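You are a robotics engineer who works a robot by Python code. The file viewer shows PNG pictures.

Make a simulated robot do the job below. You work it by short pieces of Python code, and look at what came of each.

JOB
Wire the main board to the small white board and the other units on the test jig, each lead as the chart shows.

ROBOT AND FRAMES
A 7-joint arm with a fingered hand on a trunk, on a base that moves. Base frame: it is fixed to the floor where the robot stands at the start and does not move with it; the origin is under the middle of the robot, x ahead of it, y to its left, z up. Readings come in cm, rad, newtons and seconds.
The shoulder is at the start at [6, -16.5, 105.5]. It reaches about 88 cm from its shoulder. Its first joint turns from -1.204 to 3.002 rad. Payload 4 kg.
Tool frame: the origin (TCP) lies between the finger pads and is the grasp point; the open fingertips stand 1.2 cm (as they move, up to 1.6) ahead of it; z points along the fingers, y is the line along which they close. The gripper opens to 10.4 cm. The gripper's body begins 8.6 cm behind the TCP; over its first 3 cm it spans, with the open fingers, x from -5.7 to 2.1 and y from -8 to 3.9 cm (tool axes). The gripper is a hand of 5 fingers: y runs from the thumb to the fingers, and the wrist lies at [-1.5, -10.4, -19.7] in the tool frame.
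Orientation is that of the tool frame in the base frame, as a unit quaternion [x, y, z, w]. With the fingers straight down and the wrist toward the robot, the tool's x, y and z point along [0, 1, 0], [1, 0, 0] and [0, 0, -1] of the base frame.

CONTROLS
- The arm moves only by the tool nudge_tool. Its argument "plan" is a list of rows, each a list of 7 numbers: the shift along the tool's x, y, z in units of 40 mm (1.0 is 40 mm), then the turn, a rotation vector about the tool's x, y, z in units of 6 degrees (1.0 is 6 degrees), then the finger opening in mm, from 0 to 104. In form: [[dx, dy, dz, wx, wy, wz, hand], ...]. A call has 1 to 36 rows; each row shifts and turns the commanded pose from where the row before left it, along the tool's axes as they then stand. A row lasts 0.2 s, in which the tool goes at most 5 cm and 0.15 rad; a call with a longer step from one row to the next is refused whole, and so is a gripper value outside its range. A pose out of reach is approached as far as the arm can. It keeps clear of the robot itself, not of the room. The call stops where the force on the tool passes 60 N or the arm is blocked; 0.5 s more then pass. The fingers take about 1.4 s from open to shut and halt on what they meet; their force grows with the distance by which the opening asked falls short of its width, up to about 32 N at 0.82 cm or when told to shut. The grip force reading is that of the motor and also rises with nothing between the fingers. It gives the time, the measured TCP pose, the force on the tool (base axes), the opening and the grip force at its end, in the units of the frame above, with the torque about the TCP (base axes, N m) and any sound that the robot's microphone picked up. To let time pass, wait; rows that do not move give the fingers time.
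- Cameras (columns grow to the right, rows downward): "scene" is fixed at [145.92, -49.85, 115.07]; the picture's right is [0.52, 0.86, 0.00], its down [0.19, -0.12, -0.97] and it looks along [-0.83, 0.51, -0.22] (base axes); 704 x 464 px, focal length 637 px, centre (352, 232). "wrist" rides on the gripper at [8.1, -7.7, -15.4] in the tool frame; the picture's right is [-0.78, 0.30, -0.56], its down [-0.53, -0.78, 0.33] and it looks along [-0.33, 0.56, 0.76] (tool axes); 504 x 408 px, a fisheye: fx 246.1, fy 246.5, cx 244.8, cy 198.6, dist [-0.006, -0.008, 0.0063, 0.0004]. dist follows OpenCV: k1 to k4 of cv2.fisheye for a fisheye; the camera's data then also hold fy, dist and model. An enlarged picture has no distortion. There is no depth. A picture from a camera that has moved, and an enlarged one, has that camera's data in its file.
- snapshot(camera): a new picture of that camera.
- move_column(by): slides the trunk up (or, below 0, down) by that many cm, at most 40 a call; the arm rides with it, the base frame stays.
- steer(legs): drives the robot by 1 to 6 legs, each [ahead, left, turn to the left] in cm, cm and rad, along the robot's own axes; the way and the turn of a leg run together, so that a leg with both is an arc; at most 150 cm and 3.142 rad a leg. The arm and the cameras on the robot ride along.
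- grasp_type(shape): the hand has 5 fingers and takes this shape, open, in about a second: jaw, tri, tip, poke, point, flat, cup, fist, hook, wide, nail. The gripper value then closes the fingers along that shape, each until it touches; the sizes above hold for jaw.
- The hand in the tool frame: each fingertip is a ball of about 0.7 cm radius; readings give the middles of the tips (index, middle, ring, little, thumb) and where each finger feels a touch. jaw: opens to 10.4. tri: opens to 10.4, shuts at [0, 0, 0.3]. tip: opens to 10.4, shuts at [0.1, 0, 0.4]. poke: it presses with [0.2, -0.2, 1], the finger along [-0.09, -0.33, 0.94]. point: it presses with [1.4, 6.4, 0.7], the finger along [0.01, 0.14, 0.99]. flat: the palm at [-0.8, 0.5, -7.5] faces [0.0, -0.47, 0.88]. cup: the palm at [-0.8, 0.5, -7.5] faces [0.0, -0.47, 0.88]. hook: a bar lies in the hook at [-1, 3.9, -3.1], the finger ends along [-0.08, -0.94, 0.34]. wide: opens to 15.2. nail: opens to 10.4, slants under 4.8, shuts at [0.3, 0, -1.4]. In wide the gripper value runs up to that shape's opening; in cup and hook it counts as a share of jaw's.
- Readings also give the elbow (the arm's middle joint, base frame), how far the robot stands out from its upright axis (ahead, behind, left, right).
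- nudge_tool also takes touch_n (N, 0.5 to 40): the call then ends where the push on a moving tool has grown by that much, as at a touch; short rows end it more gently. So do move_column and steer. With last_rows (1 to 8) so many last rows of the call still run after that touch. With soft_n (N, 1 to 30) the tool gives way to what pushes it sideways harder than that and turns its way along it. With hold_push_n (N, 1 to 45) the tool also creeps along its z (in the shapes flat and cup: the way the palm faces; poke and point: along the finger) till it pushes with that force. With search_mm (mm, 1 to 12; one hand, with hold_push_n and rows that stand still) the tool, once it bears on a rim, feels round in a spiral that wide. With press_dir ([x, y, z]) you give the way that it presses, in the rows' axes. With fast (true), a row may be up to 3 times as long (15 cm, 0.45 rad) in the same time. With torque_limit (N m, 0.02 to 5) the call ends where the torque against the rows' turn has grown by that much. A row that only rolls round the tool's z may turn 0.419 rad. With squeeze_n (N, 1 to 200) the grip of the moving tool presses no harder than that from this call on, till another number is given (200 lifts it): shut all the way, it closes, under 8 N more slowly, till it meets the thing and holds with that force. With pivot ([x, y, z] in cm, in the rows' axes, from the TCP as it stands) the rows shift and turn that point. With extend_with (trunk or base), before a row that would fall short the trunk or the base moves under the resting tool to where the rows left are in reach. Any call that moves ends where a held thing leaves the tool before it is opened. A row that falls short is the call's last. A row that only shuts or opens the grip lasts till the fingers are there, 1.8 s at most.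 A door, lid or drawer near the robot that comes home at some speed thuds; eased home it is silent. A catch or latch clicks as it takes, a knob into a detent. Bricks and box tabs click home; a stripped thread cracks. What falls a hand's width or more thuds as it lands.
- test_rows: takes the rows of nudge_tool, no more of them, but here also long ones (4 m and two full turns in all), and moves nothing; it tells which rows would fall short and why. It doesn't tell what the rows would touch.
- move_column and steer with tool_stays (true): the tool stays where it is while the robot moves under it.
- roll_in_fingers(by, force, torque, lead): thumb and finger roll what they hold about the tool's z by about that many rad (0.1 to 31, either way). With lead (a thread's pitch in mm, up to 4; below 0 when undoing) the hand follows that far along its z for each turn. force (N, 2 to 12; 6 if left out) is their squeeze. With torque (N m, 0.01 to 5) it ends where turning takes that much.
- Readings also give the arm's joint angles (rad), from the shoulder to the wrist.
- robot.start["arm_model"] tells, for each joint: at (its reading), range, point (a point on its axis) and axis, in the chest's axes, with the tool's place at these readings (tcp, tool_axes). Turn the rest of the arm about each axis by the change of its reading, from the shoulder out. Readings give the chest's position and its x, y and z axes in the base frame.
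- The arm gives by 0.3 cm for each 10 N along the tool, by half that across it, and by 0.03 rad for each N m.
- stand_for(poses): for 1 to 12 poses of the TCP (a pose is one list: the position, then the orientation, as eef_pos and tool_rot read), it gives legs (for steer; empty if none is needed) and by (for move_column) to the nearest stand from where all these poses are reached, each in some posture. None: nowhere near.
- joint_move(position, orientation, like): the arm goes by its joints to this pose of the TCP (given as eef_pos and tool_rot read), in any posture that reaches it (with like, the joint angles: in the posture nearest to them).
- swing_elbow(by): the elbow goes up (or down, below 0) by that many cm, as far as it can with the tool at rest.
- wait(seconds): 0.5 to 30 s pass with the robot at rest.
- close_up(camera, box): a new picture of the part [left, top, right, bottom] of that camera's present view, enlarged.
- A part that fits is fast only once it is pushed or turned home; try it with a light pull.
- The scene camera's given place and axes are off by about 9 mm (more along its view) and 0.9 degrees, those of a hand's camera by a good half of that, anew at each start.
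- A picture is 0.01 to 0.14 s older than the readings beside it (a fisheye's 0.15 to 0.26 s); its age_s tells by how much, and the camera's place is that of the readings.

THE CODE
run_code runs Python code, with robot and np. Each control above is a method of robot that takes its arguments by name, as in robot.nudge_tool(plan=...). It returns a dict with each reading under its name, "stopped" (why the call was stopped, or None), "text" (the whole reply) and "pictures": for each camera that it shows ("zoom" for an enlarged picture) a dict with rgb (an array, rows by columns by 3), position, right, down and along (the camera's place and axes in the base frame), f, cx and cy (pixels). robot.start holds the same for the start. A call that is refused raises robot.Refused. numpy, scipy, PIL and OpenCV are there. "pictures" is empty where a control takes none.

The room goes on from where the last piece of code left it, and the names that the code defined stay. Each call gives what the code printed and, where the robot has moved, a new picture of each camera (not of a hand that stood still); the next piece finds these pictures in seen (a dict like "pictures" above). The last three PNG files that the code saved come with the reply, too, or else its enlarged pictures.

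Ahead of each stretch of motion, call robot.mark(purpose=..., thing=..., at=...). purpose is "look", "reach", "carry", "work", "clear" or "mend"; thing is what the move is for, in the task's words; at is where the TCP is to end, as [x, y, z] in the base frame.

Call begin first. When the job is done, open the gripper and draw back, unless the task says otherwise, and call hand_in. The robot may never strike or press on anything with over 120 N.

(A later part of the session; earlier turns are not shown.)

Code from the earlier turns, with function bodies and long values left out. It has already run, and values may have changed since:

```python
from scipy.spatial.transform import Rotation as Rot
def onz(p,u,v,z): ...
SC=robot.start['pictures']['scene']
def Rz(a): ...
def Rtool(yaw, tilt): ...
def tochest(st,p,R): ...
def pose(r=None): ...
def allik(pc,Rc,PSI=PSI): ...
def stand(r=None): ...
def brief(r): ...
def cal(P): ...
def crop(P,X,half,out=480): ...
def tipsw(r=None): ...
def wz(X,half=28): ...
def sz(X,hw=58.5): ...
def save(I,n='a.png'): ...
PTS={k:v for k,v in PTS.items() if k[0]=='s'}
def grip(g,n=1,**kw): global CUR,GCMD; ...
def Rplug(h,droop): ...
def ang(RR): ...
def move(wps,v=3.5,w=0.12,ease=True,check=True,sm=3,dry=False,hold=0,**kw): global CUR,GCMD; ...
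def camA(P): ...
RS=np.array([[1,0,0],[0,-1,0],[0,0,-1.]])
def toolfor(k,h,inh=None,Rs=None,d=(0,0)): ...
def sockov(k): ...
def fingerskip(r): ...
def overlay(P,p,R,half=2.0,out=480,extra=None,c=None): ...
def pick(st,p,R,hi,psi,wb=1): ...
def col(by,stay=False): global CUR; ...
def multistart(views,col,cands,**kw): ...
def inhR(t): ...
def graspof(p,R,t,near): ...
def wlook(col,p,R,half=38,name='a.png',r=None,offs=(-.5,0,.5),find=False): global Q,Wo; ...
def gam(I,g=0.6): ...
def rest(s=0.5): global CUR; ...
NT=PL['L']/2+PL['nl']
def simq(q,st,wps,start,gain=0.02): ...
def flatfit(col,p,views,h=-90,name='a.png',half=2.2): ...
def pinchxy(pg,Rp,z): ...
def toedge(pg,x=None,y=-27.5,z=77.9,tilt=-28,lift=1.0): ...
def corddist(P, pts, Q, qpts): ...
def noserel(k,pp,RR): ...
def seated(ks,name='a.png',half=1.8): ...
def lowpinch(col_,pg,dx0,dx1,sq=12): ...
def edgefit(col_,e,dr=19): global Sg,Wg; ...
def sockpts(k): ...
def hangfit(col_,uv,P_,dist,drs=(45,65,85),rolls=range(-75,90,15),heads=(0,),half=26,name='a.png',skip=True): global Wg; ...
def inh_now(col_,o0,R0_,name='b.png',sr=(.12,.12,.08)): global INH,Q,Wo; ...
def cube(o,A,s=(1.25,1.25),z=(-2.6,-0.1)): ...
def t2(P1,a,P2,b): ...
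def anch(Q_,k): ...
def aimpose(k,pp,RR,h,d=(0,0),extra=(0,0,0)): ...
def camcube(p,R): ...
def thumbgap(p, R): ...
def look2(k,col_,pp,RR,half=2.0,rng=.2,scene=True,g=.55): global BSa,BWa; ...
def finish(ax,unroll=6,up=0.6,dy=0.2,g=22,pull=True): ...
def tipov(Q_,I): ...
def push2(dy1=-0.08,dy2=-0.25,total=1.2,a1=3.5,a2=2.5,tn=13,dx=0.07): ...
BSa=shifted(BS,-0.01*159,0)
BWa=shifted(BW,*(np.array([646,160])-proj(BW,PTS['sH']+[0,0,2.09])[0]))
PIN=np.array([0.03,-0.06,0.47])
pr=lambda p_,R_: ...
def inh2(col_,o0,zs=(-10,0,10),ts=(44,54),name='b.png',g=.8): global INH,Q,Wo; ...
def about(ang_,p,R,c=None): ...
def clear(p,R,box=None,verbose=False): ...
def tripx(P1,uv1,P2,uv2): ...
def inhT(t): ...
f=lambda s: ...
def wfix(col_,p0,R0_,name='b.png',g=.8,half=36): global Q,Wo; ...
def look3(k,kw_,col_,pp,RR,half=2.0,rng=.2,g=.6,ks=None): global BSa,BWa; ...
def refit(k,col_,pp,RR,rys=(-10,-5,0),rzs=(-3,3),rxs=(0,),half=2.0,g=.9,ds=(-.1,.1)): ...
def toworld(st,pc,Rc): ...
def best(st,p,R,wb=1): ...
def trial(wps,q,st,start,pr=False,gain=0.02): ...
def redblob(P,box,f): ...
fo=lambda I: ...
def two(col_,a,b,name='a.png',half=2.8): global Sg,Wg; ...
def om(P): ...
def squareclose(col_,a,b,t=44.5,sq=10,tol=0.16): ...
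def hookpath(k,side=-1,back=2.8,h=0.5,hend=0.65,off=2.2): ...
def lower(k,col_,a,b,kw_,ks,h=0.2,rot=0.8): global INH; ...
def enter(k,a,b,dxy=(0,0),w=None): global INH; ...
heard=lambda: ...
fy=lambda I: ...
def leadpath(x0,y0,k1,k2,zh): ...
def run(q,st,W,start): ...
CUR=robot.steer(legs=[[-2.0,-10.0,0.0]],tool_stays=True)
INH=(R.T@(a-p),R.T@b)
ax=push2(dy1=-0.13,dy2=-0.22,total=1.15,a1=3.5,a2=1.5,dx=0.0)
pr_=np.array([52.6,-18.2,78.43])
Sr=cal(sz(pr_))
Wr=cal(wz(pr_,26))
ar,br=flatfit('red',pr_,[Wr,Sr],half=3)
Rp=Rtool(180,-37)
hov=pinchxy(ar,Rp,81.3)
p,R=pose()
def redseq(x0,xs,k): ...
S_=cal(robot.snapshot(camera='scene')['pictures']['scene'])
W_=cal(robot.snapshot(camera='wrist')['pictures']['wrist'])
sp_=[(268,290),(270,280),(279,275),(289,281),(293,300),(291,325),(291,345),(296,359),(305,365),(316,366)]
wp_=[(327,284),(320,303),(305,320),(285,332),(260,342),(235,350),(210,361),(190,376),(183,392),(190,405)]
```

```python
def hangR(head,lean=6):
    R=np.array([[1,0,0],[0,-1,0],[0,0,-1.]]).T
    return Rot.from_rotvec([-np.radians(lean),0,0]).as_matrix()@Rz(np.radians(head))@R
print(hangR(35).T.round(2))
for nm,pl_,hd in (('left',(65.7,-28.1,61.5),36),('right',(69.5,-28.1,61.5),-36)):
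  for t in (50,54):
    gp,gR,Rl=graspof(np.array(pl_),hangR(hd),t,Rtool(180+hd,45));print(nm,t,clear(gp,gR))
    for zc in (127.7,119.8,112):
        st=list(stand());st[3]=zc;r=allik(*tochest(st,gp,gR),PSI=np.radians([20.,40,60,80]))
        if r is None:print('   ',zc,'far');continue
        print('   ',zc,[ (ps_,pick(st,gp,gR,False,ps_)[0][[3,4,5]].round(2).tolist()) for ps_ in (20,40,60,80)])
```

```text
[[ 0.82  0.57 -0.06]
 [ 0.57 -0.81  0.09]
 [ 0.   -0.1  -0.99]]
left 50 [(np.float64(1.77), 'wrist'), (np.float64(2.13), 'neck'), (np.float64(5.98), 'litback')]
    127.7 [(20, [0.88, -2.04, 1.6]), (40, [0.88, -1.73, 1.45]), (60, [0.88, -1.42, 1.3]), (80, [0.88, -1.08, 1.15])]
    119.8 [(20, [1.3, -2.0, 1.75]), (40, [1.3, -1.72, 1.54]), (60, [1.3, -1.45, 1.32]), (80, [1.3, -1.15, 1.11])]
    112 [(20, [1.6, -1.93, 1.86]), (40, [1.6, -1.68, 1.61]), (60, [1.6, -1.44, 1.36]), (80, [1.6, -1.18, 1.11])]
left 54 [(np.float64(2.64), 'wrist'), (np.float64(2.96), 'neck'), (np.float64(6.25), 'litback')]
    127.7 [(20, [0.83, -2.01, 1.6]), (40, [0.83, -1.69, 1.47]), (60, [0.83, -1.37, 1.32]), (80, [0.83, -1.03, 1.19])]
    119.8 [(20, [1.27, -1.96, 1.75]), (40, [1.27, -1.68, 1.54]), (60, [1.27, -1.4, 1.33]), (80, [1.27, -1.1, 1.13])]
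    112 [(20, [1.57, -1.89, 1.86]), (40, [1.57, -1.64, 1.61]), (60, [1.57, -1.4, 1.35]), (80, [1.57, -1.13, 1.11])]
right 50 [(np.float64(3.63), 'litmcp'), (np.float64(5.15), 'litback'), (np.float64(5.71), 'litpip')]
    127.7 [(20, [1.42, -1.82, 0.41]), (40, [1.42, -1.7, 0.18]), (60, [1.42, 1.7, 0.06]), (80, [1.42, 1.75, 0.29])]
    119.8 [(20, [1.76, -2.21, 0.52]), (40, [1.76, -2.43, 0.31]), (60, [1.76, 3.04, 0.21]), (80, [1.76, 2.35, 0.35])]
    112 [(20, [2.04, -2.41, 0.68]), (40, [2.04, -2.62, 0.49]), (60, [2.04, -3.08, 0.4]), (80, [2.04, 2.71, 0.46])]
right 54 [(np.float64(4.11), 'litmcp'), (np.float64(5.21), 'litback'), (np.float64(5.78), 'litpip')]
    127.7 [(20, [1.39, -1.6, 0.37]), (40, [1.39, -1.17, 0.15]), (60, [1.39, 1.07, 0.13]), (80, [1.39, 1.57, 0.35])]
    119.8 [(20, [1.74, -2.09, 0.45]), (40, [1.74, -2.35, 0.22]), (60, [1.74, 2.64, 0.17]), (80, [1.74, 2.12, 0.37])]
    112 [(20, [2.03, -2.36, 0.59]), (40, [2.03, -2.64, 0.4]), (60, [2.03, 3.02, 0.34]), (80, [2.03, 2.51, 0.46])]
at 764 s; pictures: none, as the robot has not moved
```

```python
def redC(x0,xa,xb):
    return [([x0,-23,90],Rtool(180,-20),0),([x0,-15,100],Rtool(180,-12),0),([x0,-8,106],Rtool(180,-5),0),([x0,-5,111.5],Rtool(180,6),0),
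     ([x0+3,-16,112],Rtool(180,15),0),([xa-4,-28,110],Rtool(180,28),0),([xa,-33,104],Rtool(180,40),0),([xb,-33,96],Rtool(180,45),0),([63.8,-29,89],Rtool(180,45),0),(*toolfor('C',.6,inh=(PIN,inhR(45)),d=(-3.5,0)),0),(*toolfor('C',-.6,inh=(PIN,inhR(45))),0)]
s_=(np.array([53.5,-27.3,78]),Rtool(180,-25))
for st in [(44.4,-63.5,90.2,127.8),(44.4,-68,90.2,127.8),(38,-63.5,90.2,127.8),(38,-66,90.2,127.8),(34,-63.5,90.2,127.8),(34,-66,90.2,127.8)]:
    r=best(st,pinchxy(ar,Rp,79.1),Rp);print(st,'pick q4',None if r is None else r[2][3].round(2))
    for xa,xb in ((66,65),(72,68),(77,72)):
        print('    ',xa,[run(pick(st,*s_,False,ps_)[0],st,redC(53.5,xa,xb),s_)[1] for ps_ in (33,43)])
```

```text
(44.4, -63.5, 90.2, 127.8) pick q4 0.76
     66 ['ok  m-0.07(j4) st0.38 q6min0.99 q2max1.15', 'ok  m-0.07(j4) st0.70 q6min0.68 q2max1.70']
     72 ['ok  m0.06(j4) st0.36 q6min1.09 q2max1.13', 'ok  m0.06(j4) st0.79 q6min1.00 q2max1.38']
     77 ['ok  m0.18(j4) st0.32 q6min1.13 q2max1.17', 'ok  m0.18(j4) st0.96 q6min0.98 q2max1.55']
(44.4, -68, 90.2, 127.8) pick q4 None
     66 ['ok  m0.03(j4) st0.47 q6min0.85 q2max1.21', 'ok  m0.03(j4) st1.86 q6min-0.35 q2max1.90']
     72 ['ok  m0.14(j4) st0.40 q6min0.96 q2max1.23', 'ok  m0.14(j4) st0.58 q6min-0.14 q2max1.95']
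     77 ['ok  m0.21(j6) st0.38 q6min1.01 q2max1.26', 'ok  m-2.26(j3) st2.00 q6min-0.07 q2max1.99']
(38, -63.5, 90.2, 127.8) pick q4 0.7
     66 ['ok  m0.07(j4) st0.30 q6min1.18 q2max1.08', 'ok  m0.07(j4) st0.46 q6min1.14 q2max1.28']
     72 ['ok  m0.11(j6) st0.28 q6min1.23 q2max1.09', 'ok  m0.20(j6) st0.44 q6min1.19 q2max1.25']
     77 ['ok  m0.11(j6) st0.25 q6min1.24 q2max1.11', 'ok  m0.20(j6) st0.37 q6min1.21 q2max1.30']
(38, -66, 90.2, 127.8) pick q4 0.41
     66 ['ok  m0.12(j6) st0.31 q6min1.12 q2max1.12', 'ok  m0.13(j4) st0.50 q6min1.06 q2max1.33']
     72 ['ok  m0.12(j6) st0.30 q6min1.17 q2max1.13', 'ok  m0.20(j6) st0.46 q6min1.12 q2max1.36']
     77 ['ok  m0.12(j6) st0.27 q6min1.18 q2max1.14', 'ok  m0.20(j6) st0.46 q6min1.14 q2max1.31']
(34, -63.5, 90.2, 127.8) pick q4 0.63
     66 ['ok  m0.05(j6) st0.28 q6min1.27 q2max1.06', 'ok  m0.15(j6) st0.39 q6min1.23 q2max1.22']
     72 ['ok  m0.05(j6) st0.26 q6min1.29 q2max1.07', 'ok  m0.15(j6) st0.36 q6min1.26 q2max1.23']
     77 ['ok  m0.05(j6) st0.23 q6min1.29 q2max1.09', 'ok  m0.15(j6) st0.33 q6min1.27 q2max1.22']
(34, -66, 90.2, 127.8) pick q4 0.19
     66 ['ok  m0.06(j6) st0.29 q6min1.21 q2max1.10', 'ok  m0.15(j6) st0.46 q6min1.16 q2max1.30']
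     72 ['ok  m0.06(j6) st0.27 q6min1.24 q2max1.11', 'ok  m0.15(j6) st0.42 q6min1.20 q2max1.29']
     77 ['ok  m0.06(j6) st0.24 q6min1.24 q2max1.13', 'ok  m0.15(j6) st0.35 q6min1.21 q2max1.32']
at 764 s; pictures: none, as the robot has not moved
```

```python
robot.mark(purpose='reach',thing='red lead, front plug',at=[float(x) for x in pinchxy(ar,Rp,79.1)])
p,R=pose()
move([(p-R[:,2]*3+[0,-0.3,1.2],R,22),([65,-24,87.5],Rtool(180,32),22)],v=2.4,sm=3)
col(8)
CUR=robot.steer(legs=[[1.5,9.5,0.0]]);brief(CUR);print(stand(),CUR['joint angles'])
Rp=Rtool(177,-37);hov=pinchxy(ar,Rp,81.3)
wps=[([54,-21,89],Rtool(178,-20),22),(hov+[0,0,2],Rp,22),(hov,Rp,22)]
trial(wps,CUR['joint angles'],stand(),pose())
move(wps,v=2.6,sm=3,hold=3);print(CUR['joint angles'],CUR['elbow'])
Wy=cal(wz(ar,44));Sy=cal(sz(ar))
pg,Rg_=flatfit('red',ar,[Wy,Sy],name='b.png',half=3.2);print(tipsw())
seated(['5','B'])
```

```text
t 766.9 pos [64.92, -24.08, 87.49] rot [-0.679, 0.68, 0.195, 0.195] F [-0.4, -0.4, -0.3] T [0.03, 0.01, -0.01] gap 2.06 grip 0.0 stopped None
    ["joints allow a turn about the tool's z of: [1.396, -3.665]"]
t 768.4 pos [64.88, -24.05, 95.48] rot [-0.679, 0.681, 0.196, 0.195] F [0.0, -0.2, 0.4] T [0.0, -0.01, 0.01] gap 2.06 grip 0.1 stopped None
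   q [-0.307, 0.764, 0.216, 2.267, -1.834, 1.208, 1.728] elbow [84.17, -62.44, 104.01] chest [44.26, -63.27, 127.75]
t 770.0 pos [55.77, -22.51, 95.61] rot [-0.678, 0.681, 0.195, 0.195] F [-1.6, 0.6, -0.1] T [0.01, -0.03, 0.03] gap 2.06 grip 0.1 stopped None
(35.05, -61.71, np.float64(90.17761634752765), 127.7) [-0.305, 0.766, 0.216, 2.267, -1.834, 1.208, 1.73]
[ 0.66  0.51 -0.67  0.93 -1.59  1.77  1.99] margin 0.23 step 0.21 minq6 1.22
t 773.7 pos [52.66, -17.7, 81.17] rot [-0.654, 0.686, -0.219, -0.23] F [0.4, -0.2, 0.0] T [0.0, -0.01, -0.01] gap 2.06 grip 0.1 stopped None
    ['mean force: [0.05, 0.05, -0.16]', "joints allow a turn about the tool's z of: [0.873, -0.524]"]
[0.627, 0.485, -0.581, 0.939, -1.669, 1.813, 1.983] [65.96, -36.41, 103.56]
best inliers 96
red [ 52.82 -18.23  78.42] droop -0.5 head 0.6 roll -0.9
(array([ 50.78, -17.84,  80.87]), array([ 54.54, -17.81,  80.87]))
at 774 s; pictures: scene, wrist, b.png, a.png
```

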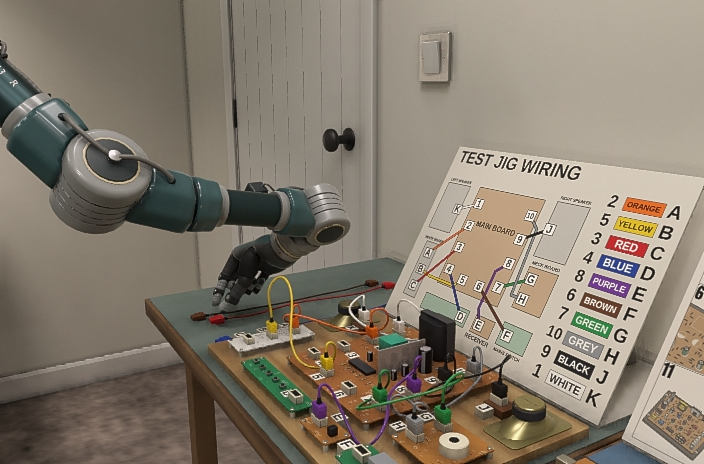

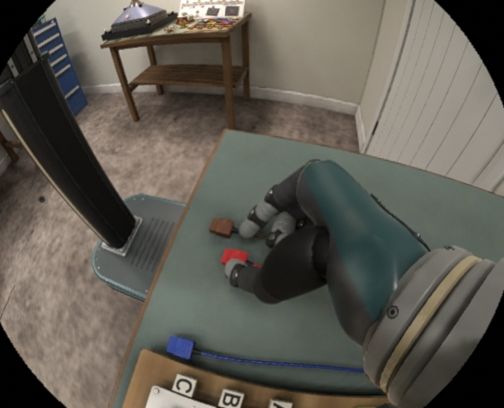

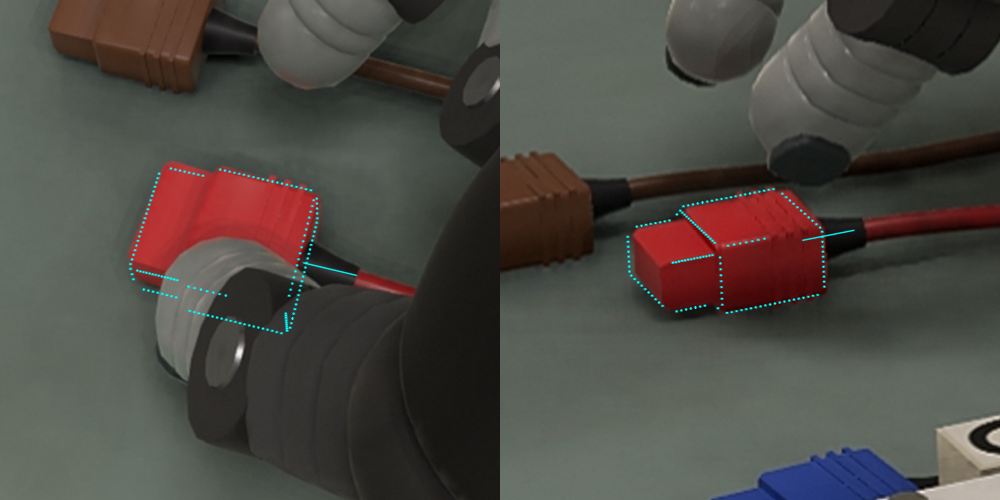

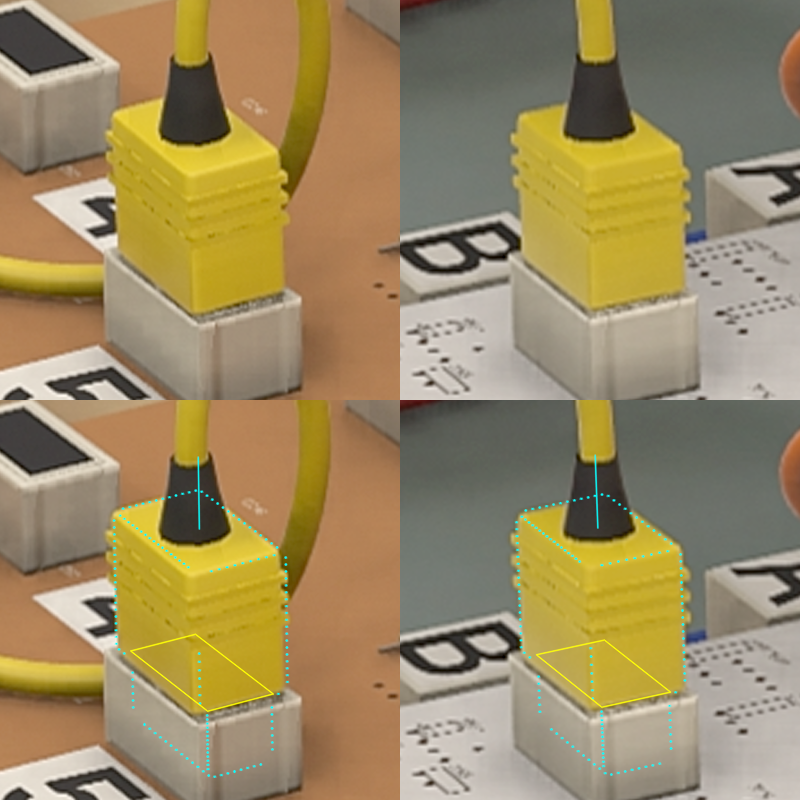

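```python
pg=np.array([52.75,-18.23,78.43])
lowpinch('red',pg,0.1,0,sq=8)
```

```text
t 775.3 pos [52.79, -18.16, 79.19] rot [-0.654, 0.686, -0.219, -0.231] F [-0.4, 0.3, 0.8] T [0.02, -0.03, 0.02] gap 2.07 grip 0.0 stopped None
    ['touch: [-, -, -, -, [-0.63, -2.01, 1.09]]', "joints allow a turn about the tool's z of: [0.873, -0.524]"]
(array([ 50.91, -18.3 ,  78.89]), array([ 54.55, -18.43,  79.  ]))
t 776.6 pos [52.8, -18.2, 79.16] rot [-0.654, 0.686, -0.219, -0.231] F [0.1, 0.1, -0.4] T [-0.01, 0.02, -0.01] gap 1.22 grip 3.7 stopped None
    ['mean force: [0.01, 0.19, 0.81]', 'touch: [[-0.02, 0.74, 0.39], -, -, -, [-0.12, -1.0, 0.45]]', "joints allow a turn about the tool's z of: [0.873, -0.524]"]
[0.14, 1.24, 0.48] [0.02, -1.49, 0.29]
at 777 s; pictures: scene, wrist, a.png
```

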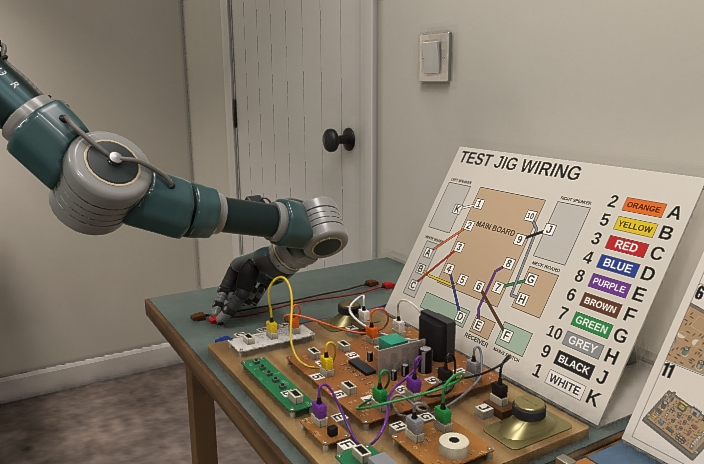

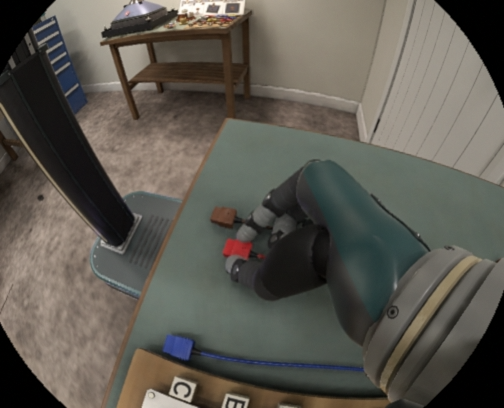

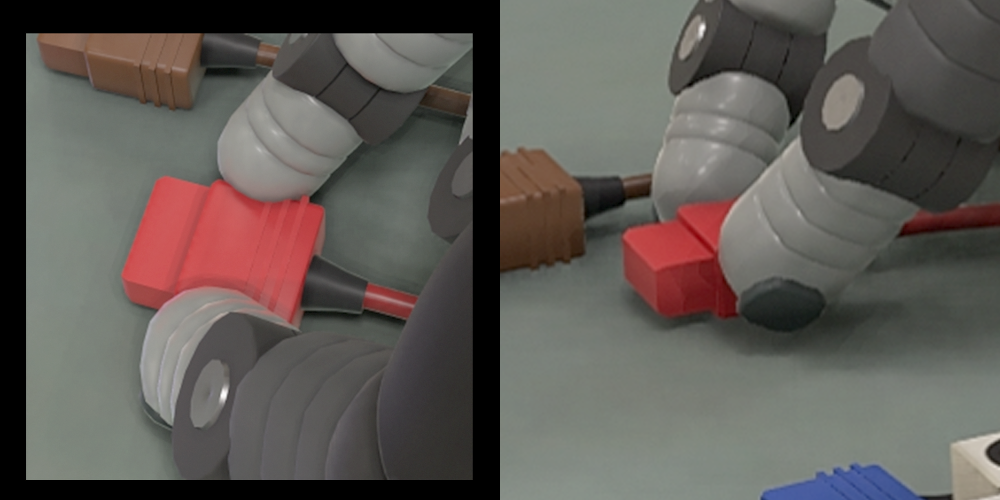

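```python
robot.mark(purpose='carry',thing='red front plug to the table edge',at=[55.5,-27.3,78.7])
r=toedge(pg,x=55.5,lift=1.2)
print(CUR['joint angles'],CUR['fingertips'][0],CUR['fingertips'][4]);e=r[0]
t=np.array(CUR['fingertips']);held=2.4<t[0][1]-t[4][1]<3.0;print(held)
if held:
    robot.mark(purpose='reach',thing='red front plug (square grip)',at=[55.5,-27.3,78.0])
    grip(26);rest()
    a,b=edgefit('red',e+[0,-.1,-.35])
    a,b,o_,Ri_=wfix('red',a,b);print(ang(b))
    gp,gR,Rl=graspof(a,b,44.5,pose()[1]);print(gp,clear(gp,gR))
```

```text
t 779.1 pos [55.36, -27.45, 78.68] rot [-0.685, 0.687, -0.172, -0.172] F [0.8, -0.5, 0.0] T [0.02, 0.0, -0.01] gap 1.16 grip 4.0 stopped None
    ['mean force: [-0.14, -0.06, -0.22]', 'touch: [[-0.06, 0.68, 0.41], -, -, -, [-0.05, -0.85, 0.35]]', "joints allow a turn about the tool's z of: [1.396, -5.236]"]
[0.243, 0.71, -0.476, 1.44, -1.641, 1.644, 1.974] [0.14, 1.24, 0.48] [0.02, -1.49, 0.29]
True
t 780.6 pos [55.39, -27.43, 78.73] rot [-0.684, 0.688, -0.17, -0.169] F [0.4, 0.7, -0.3] T [-0.03, 0.02, 0.0] gap 2.5 grip 0.0 stopped None
    ['mean force: [0.05, 0.03, 0.06]', "joints allow a turn about the tool's z of: [1.396, -5.236]"]
t 781.1 pos [55.39, -27.43, 78.72] rot [-0.684, 0.688, -0.17, -0.169] F [0.1, -0.3, -0.6] T [-0.02, -0.02, 0.0] gap 2.54 grip 0.1 stopped None
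    ['mean force: [-0.27, 0.01, -0.01]']
best inliers 76
[ 55.75 -27.43  77.49] droop 19.8 head 2.0 roll 4.0
best inliers 47
[ 55.76 -27.41  77.49] in tool [-0.63 -0.28  1.1 ] axes [[-0.03, -1.0, -0.07], [0.71, 0.02, -0.7], [0.7, -0.07, 0.71]]
droop 17.3 head 3.2 roll 2.7
[ 55.67 -27.17  77.88] [(np.float64(0.56), 'litlow'), (np.float64(0.56), 'litlow2'), (np.float64(0.57), 'litpip')]
at 781 s; pictures: scene, wrist, a.png, b.png
```

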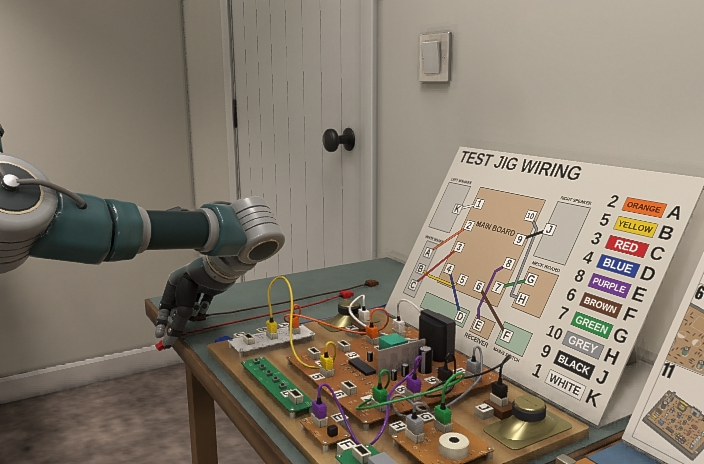

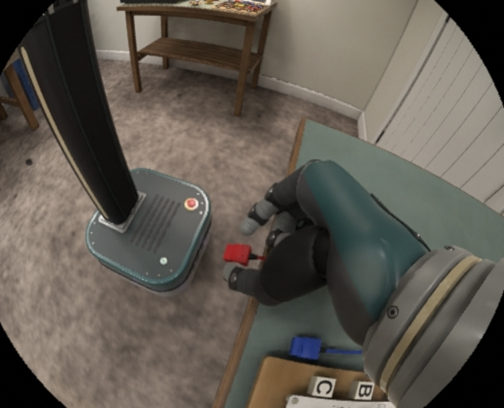

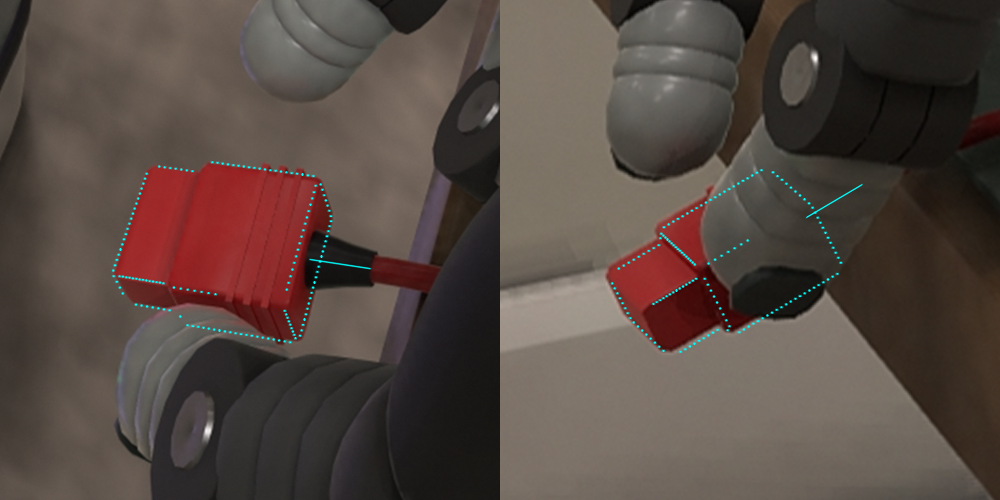

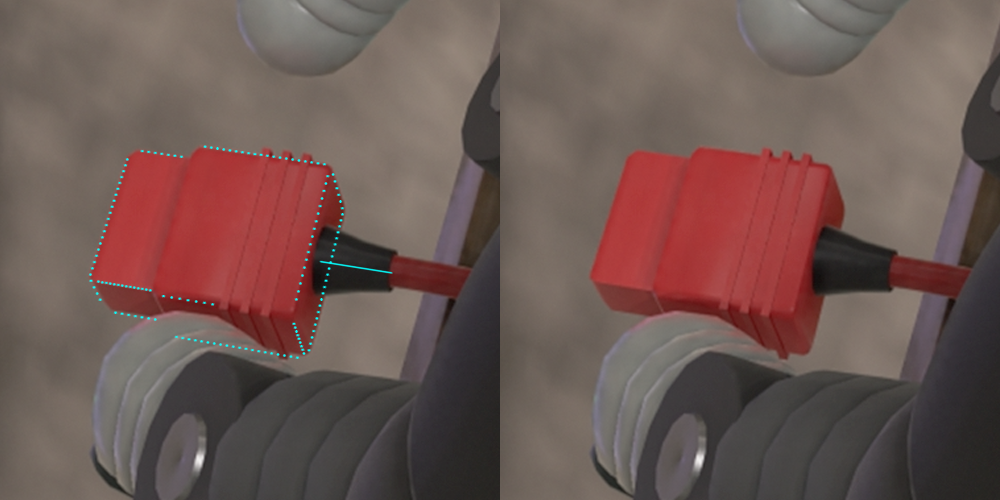

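```python
b_=Rot.from_matrix(np.array([b,Rplug(-90+2.5,19) if np.trace(Rplug(-90+2.5,19).T@b)>1 else Rplug(-90+2.5,19)@Rz(np.pi)])).mean().as_matrix();print(ang(b_))
a,b=squareclose('red',a+[-0.04,-0.04,-0.02],b_,t=44.5)
```

```text
droop 18.2 head 2.8 roll 1.4
t 782.5 pos [55.6, -27.2, 77.9] rot [0.702, -0.672, 0.179, 0.154] F [0.4, 0.5, 0.2] T [-0.03, 0.02, -0.01] gap 2.54 grip 0.0 stopped None
    ['mean force: [-0.1, 0.09, 0.11]', "joints allow a turn about the tool's z of: [1.396, -5.236]"]
best inliers 55
[ 55.65 -27.44  77.5 ] in tool [-0.02 -0.02  0.49] axes [[-0.04, -1.0, 0.01], [0.7, -0.03, -0.71], [0.71, -0.02, 0.7]]
error in plug frame [-0.04 -0.05 -0.02]
t 783.8 pos [55.6, -27.2, 77.9] rot [0.702, -0.672, 0.179, 0.154] F [-0.5, 0.2, 0.3] T [-0.04, -0.01, -0.01] gap 1.32 grip 7.1 stopped None
    ['mean force: [-0.28, 0.05, -0.36]', 'touch: [[0.16, 0.74, 0.38], -, -, -, [-0.04, -0.86, 0.26]]', "joints allow a turn about the tool's z of: [1.396, -5.236]"]
t 784.6 pos [55.6, -27.2, 77.9] rot [0.702, -0.672, 0.179, 0.154] F [-0.5, 0.2, -0.4] T [0.01, -0.01, 0.0] gap 1.13 grip 10.1 stopped None
    ['mean force: [-0.12, 0.03, -0.11]', 'touch: [[0.16, 0.59, 0.41], -, -, -, [-0.07, -0.99, 0.23]]', "joints allow a turn about the tool's z of: [1.396, -5.236]"]
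tips [0.07 1.11 0.42] [-0.02 -1.48  0.32]
best inliers 54
[ 55.9  -27.43  77.71] droop 16.4 head 5.8 roll 6.0 in tool [ 0.06 -0.28  0.3 ] axes x [-0.01 -1.   -0.1 ] z [ 0.72 -0.07  0.69]
pinch in plug frame [-1.39  0.01 -0.01] [ 1.2  -0.14  0.04]
at 785 s; pictures: scene, wrist, b.png, a.png
```

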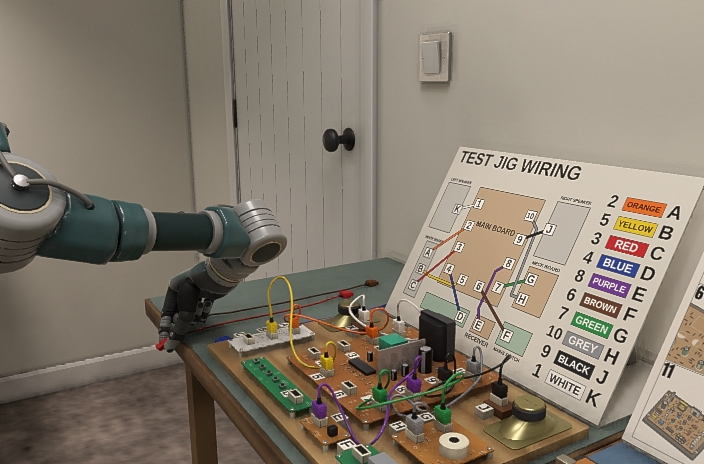

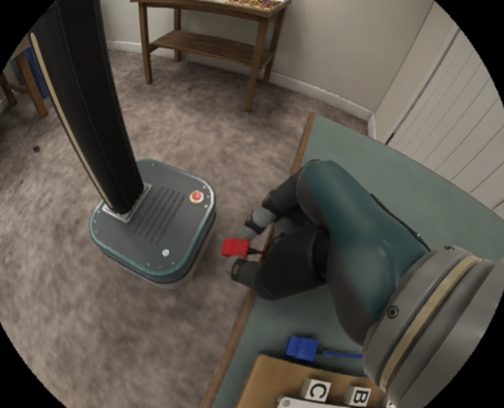

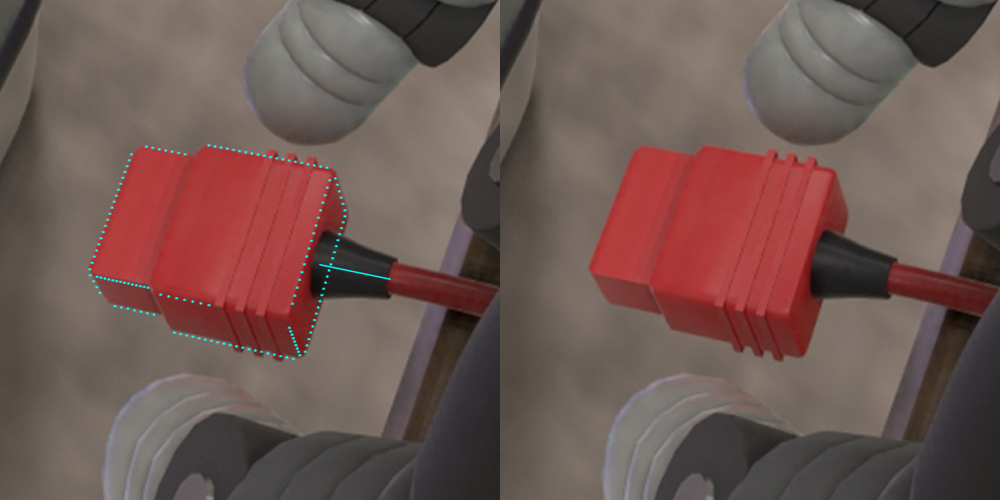

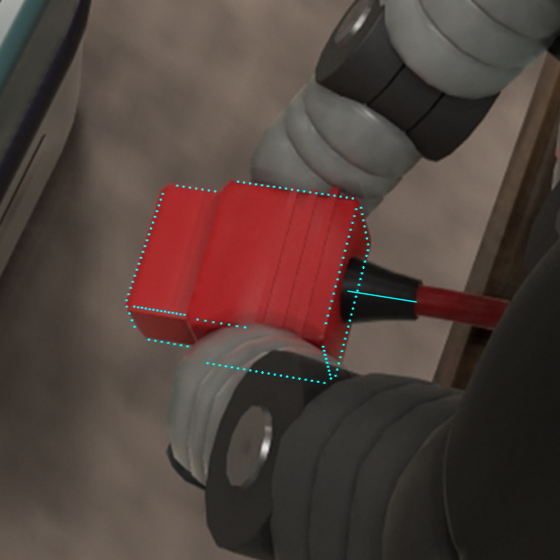

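```python
print(onz(cal(SC),346,294,78.45))
p,R=pose();x0=55.3
lift=[(p+[0,0.3,3],Rtool(182,-25),0),([x0,-23,90],Rtool(180,-20),0),([x0-.3,-15,100],Rtool(180,-12),0),([x0-.8,-7.5,106],Rtool(180,-5),0),([x0-1,-4,109.5],Rtool(180,0),0),([x0-1,-5,112],Rtool(180,6),0)]
mid=[([56,-17,112.5],Rtool(180,15),0),([60.5,-30,111],Rtool(180,28),0),([65,-34,105],Rtool(180,40),0),([64.5,-33.5,97],Rtool(180,45),0)]
tail=[([63.8,-29,89],Rtool(180,45),0),(*toolfor('C',.6,d=(-3.5,0)),0),(*toolfor('C',-.6),0)]
st=stand();print(CUR['elbow'],CUR['joint angles']);trial(lift+mid+tail,CUR['joint angles'],st,pose())
for ps_ in (30,35,40,45):
  q0,m0=pick(st,*pose(),False,ps_);r=allik(*tochest(st,*pose()),PSI=np.radians([ps_]));print(ps_,toworld(st,r[2][0],np.eye(3))[0].round(1),run(q0,st,lift+mid+tail,pose())[1])
```

```text
[52.8   5.33 78.45]
[72.54, -46.64, 102.21] [0.269, 0.698, -0.511, 1.415, -1.676, 1.653, 1.932]
[ 2.83  1.97 -3.45  1.61 -0.61  0.61  0.33] margin -0.99 step 0.53 minq6 0.28
30 [ 64.6 -48.4  97. ] ok  m-0.00(j6) st0.26 q6min1.38 q2max1.01
35 [ 66.2 -48.3  97.8] ok  m0.05(j4) st0.28 q6min1.37 q2max1.08
40 [ 67.7 -48.1  98.6] ok  m0.05(j4) st0.33 q6min1.36 q2max1.15
45 [ 69.1 -47.8  99.5] ok  m0.05(j4) st0.41 q6min1.34 q2max1.23
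at 785 s; pictures: none, as the robot has not moved
```

```python
mid=[([56,-17,112],Rtool(180,15),0),([61.5,-29.5,110],Rtool(180,28),0),([67,-33.5,103.5],Rtool(180,40),0),([65,-33,96],Rtool(180,45),0)]
robot.mark(purpose='carry',thing='red lead to socket C',at=[67.5,-19.3,83.0])
CUR=robot.swing_elbow(by=-3.6);brief(CUR);print(CUR['joint angles'],CUR['elbow'])
qe,t=run(CUR['joint angles'],stand(),lift+mid+tail,pose());print(qe,t)
if qe[0]<0.5:
    move(lift+mid,v=3.2,sm=5,hold=2)
    print(CUR['joint angles'],CUR['elbow'],CUR['fingertips'][0],CUR['fingertips'][4])
```

```text
t 785.5 pos [55.55, -27.21, 77.9] rot [0.701, -0.672, 0.178, 0.157] F [0.5, -0.3, 0.5] T [-0.01, 0.0, -0.02] gap 1.13 grip 10.1 stopped None
    ['touch: [[0.11, 0.59, 0.33], -, -, -, [0.03, -1.0, 0.35]]']
[0.187, 0.527, -0.237, 1.412, -1.899, 1.841, 1.887] [67.66, -48.27, 99.04]
[-0.23  0.43  0.45  1.6  -1.64  1.34  0.73] ok  m0.11(j4) st0.36 q6min1.34 q2max1.18
t 792.8 pos [65.03, -33.28, 96.01] rot [0.655, -0.651, -0.272, -0.27] F [0.1, 0.4, 0.4] T [-0.01, 0.0, 0.01] gap 1.13 grip 9.6 stopped None
    ['mean force: [-0.14, 0.0, -0.18]', 'touch: [[0.08, 0.64, 0.37], -, -, -, [0.02, -0.85, 0.32]]', "joints allow a turn about the tool's z of: [0.873, -1.222]"]
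[-0.574, 0.244, 0.89, 2.292, -1.587, 1.578, 1.038] [60.65, -72.15, 99.6] [0.07, 1.11, 0.42] [-0.02, -1.48, 0.32]
at 793 s; pictures: scene, wrist
```

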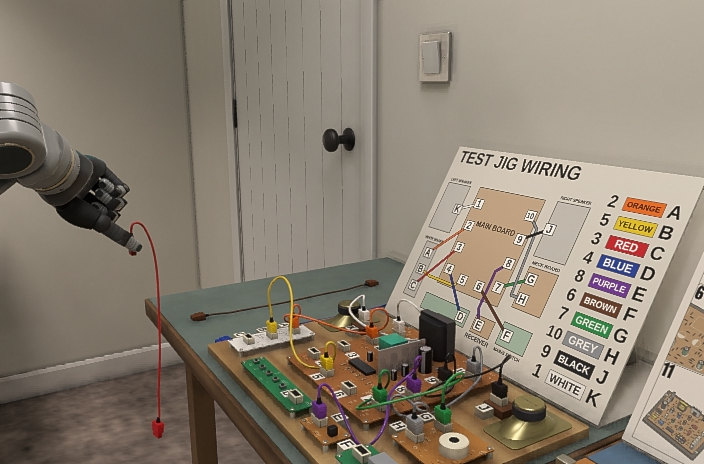

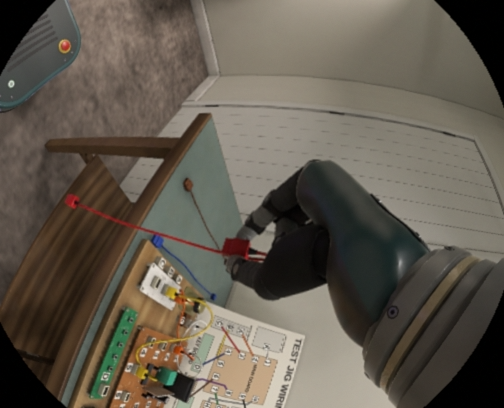

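```python
a,b=inh2('red',INH[0],zs=(-6,0,6),ts=(42,49),g=.8)
t_=np.array(CUR['fingertips']);print('pinch in plug frame',INH[1].T@(t_[0]-INH[0]),INH[1].T@(t_[4]-INH[0]))
ok=abs(INH[1][0,2]-0.71)<0.08 and abs(INH[1][1,2])<0.12
if ok:
    T=lambda hh,d:(*toolfor('C',hh,d=d),0)
    hp=[T(3.5,(-4.2,-4.5)),T(1.2,(-4.2,-0.6)),T(0.5,(-3.4,1.3)),T(0.45,(-1.2,1.3)),T(0.55,(-0.1,0.7)),T(0.65,(0,0))]
    for w_ in hp:print(w_[0],clear(w_[0],w_[1])[0])
    move([([63.6,-29,89.5],hp[0][1],0),hp[0],hp[1]],v=2.0,sm=3)
    move(hp[2:],v=0.9,w=0.04,sm=2,hold=3,check=False,touch_n=3)
    p,R=pose();pp,RR=p+R@INH[0],R@INH[1]
    a,b=look3('C','C','red',pp,RR,ks='C',half=2.2)
```

```text
best inliers 53
in hand [ 0.05 -0.16  0.64] axis [0.48 0.1  0.87] x [-0.15 -0.97  0.2 ] tips [0.07 1.11 0.42] [-0.02 -1.48  0.32]
pinch in plug frame [-1.27 -0.16 -0.06] [ 1.23  0.39 -0.45]
at 794 s; pictures: b.png
```

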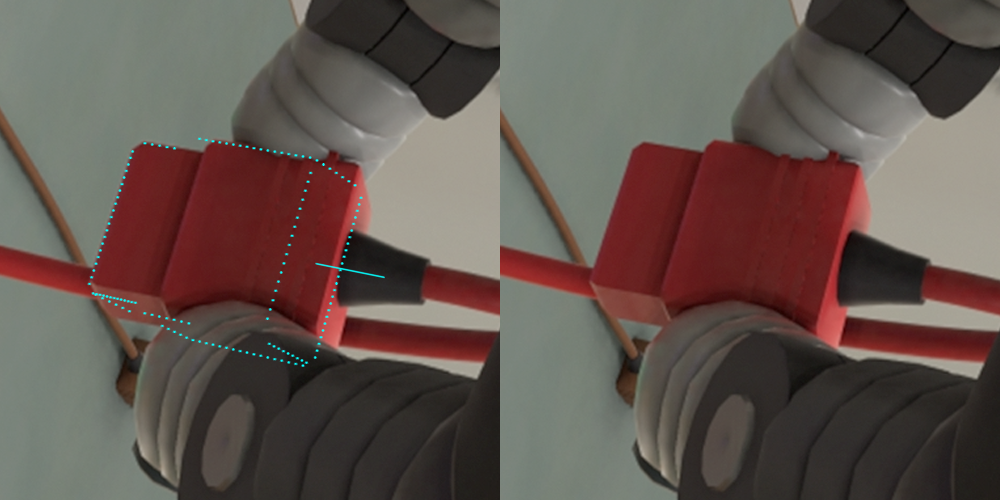

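```python
a,b=inh2('red',np.array([-0.12,-0.18,0.48]),zs=(-4,0,4),ts=(44,48),g=.8)
t_=np.array(CUR['fingertips']);print('pinch in plug frame',INH[1].T@(t_[0]-INH[0]),INH[1].T@(t_[4]-INH[0]))
a2,b2,o2,Ri2=wlook('red',a,b,offs=(-.2,.2),name='a.png')
```

```text
best inliers 52
in hand [-0.09 -0.16  0.54] axis [ 0.79 -0.1   0.6 ] x [-0.04 -0.99 -0.1 ] tips [0.07 1.11 0.42] [-0.02 -1.48  0.32]
pinch in plug frame [-1.26  0.27 -0.07] [1.33 0.14 0.05]
best inliers 61
[ 64.84 -32.14  95.2 ] droop 79.9 head 0.4 roll 5.2 in tool [-0.34  0.13  1.17] axes x [-0.06 -1.   -0.06] z [ 0.8  -0.09  0.59]
at 794 s; pictures: b.png, a.png
```

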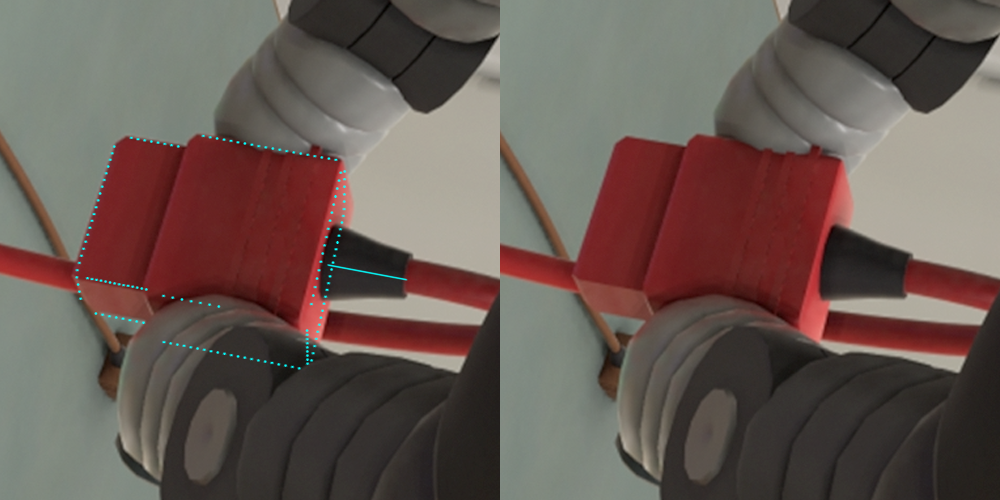

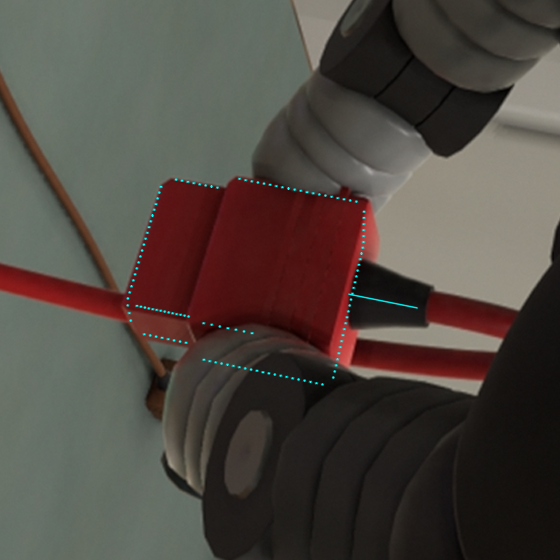

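```python
INH=(np.array([-0.06,-0.17,0.52]),inhR(46)@Rot.from_rotvec([0,np.radians(3),0]).as_matrix());print(INH[1].T)
if INH[1][1,2]>0:INH=(INH[0],inhR(46)@Rot.from_rotvec([0,-np.radians(3),0]).as_matrix())
print(INH[1].T)
T=lambda hh,d:(*toolfor('C',hh,d=d),0)
hp=[T(3.5,(-4.2,-4.5)),T(1.2,(-4.2,-0.6)),T(0.55,(-3.4,1.3)),T(0.5,(-1.2,1.3)),T(0.6,(-0.1,0.7)),T(0.7,(0,0))]
for w_ in hp:print(w_[0],clear(w_[0],w_[1])[0])
move([([63.6,-29,89.5],hp[0][1],0),hp[0],hp[1]],v=2.0,sm=3)
move(hp[2:],v=0.9,w=0.04,sm=2,hold=3,check=False,touch_n=3)
p,R=pose();pp,RR=p+R@INH[0],R@INH[1]
a,b=look3('C','C','red',pp,RR,ks='C',half=2.2)
```

```text
[[-0.04 -1.   -0.04]
 [ 0.69  0.   -0.72]
 [ 0.72 -0.05  0.69]]
[[-0.04 -1.   -0.04]
 [ 0.69  0.   -0.72]
 [ 0.72 -0.05  0.69]]
[ 63.25 -23.91  86.24] (np.float64(6.63), 'thumbip')
[ 63.25 -20.01  83.94] (np.float64(3.54), 'thumbip')
[ 64.05 -18.11  83.29] (np.float64(2.16), 'thumbip')
[ 66.25 -18.11  83.24] (np.float64(2.13), 'thumbip')
[ 67.35 -18.71  83.34] (np.float64(2.63), 'idxdip')
[ 67.45 -19.41  83.44] (np.float64(2.8), 'idxdip')
t 797.6 pos [63.24, -19.96, 83.75] rot [-0.645, 0.657, 0.291, 0.261] F [0.0, -0.3, 0.3] T [0.02, 0.0, 0.02] gap 1.13 grip 9.7 stopped None
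    ['touch: [[0.09, 0.61, 0.4], -, -, -, [-0.11, -0.96, 0.28]]', "joints allow a turn about the tool's z of: [1.222, -2.269]"]
t 800.9 pos [67.59, -19.48, 83.44] rot [-0.643, 0.657, 0.296, 0.259] F [-0.8, -0.3, 0.0] T [-0.02, -0.02, 0.02] gap 1.13 grip 10.5 stopped None
    ['mean force: [-0.5, 0.1, -0.3]', 'touch: [[0.18, 0.59, 0.44], -, -, -, [-0.01, -1.03, 0.32]]', "joints allow a turn about the tool's z of: [1.396, -2.443]"]
  wrist anchor [ 0.05 -0.06] [10 10  0 10 10 10 10]
  scene anchor [-0.  0.] [10 10  0 10 10 10 10]
best inliers 56
nose [-0.13  0.44  0.56] [-5.7 -1.9 -3.3]
at 801 s; pictures: scene, wrist, a.png
```

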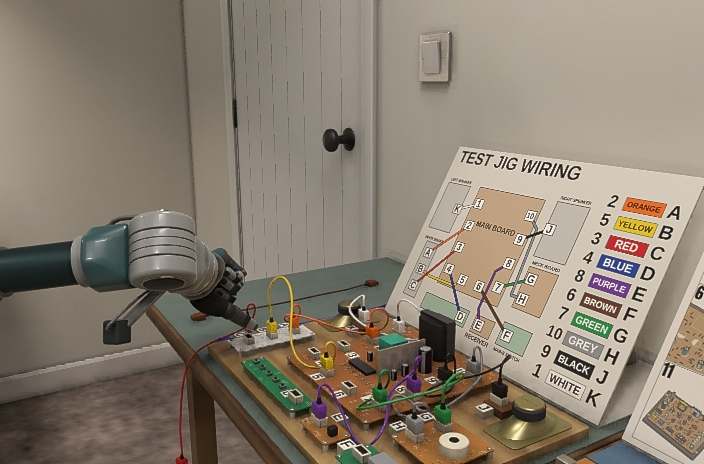

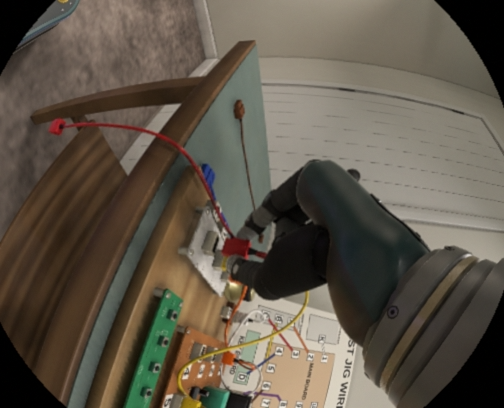

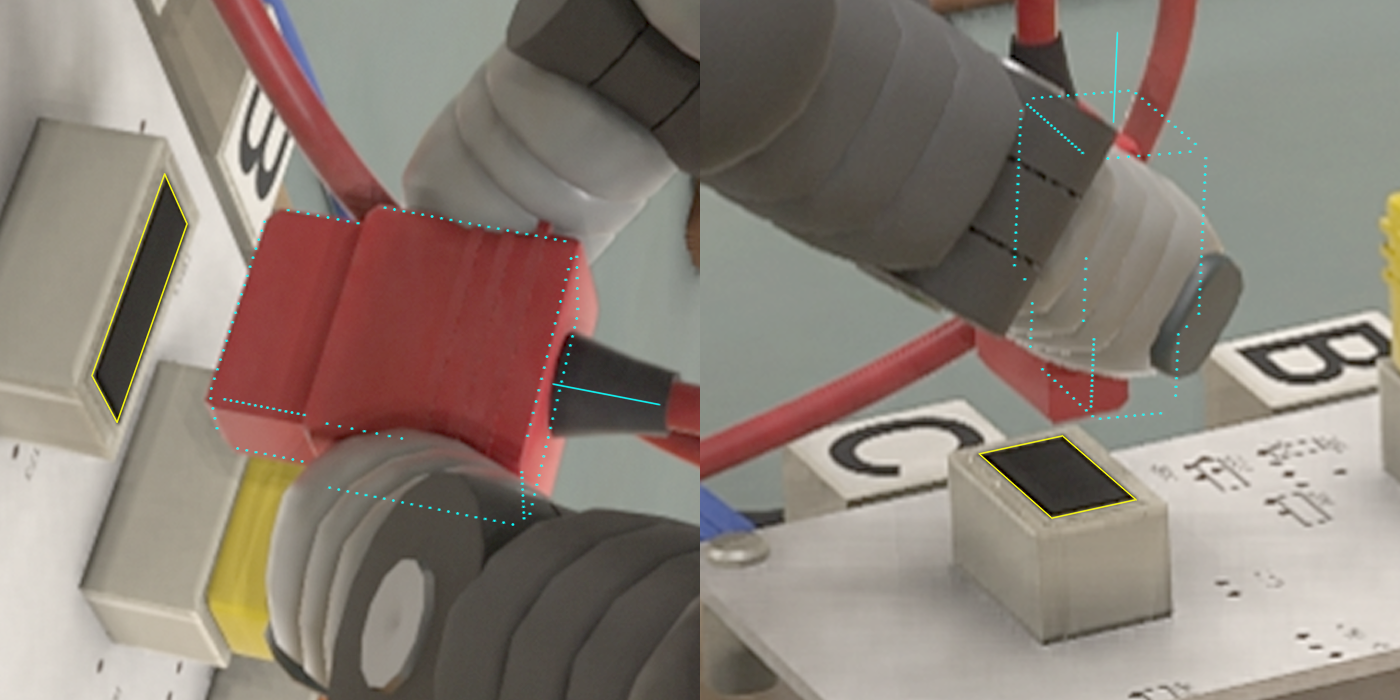

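```python
sk=fingerskip(CUR);Rs=RS if RR[0,0]>0 else RS@Rz(np.pi)
cands=[(PTS['sC']+[dx,dy,NT+0.62],Rot.from_rotvec(np.radians([rx,0,rz])).as_matrix()@Rs) for dx in(-.1,.05) for dy in(-.05,.1) for rx in(-2,3) for rz in(-4,0)]
a,b=multistart([BWa,BSa],'red',cands,sp=(.15,.15,.15),sr=(.04,.04,.04),rngs=(.12,.08,.05),skip=sk)
print('nose',noserel('C',a,b),np.degrees(Rot.from_matrix(b@Rs.T).as_rotvec()).round(1))
save(np.hstack([gam(overlay(BWa,a,b,2,700,sockov('C'),c=a-[0,0,.6]),.7),gam(overlay(BSa,a,b,2,700,sockov('C'),c=a-[0,0,.8]),.7)]))
```

```text
best inliers 58
nose [ 0.11 -0.03  0.76] [ 0.   0.1 -2.9]
at 801 s; pictures: a.png
```

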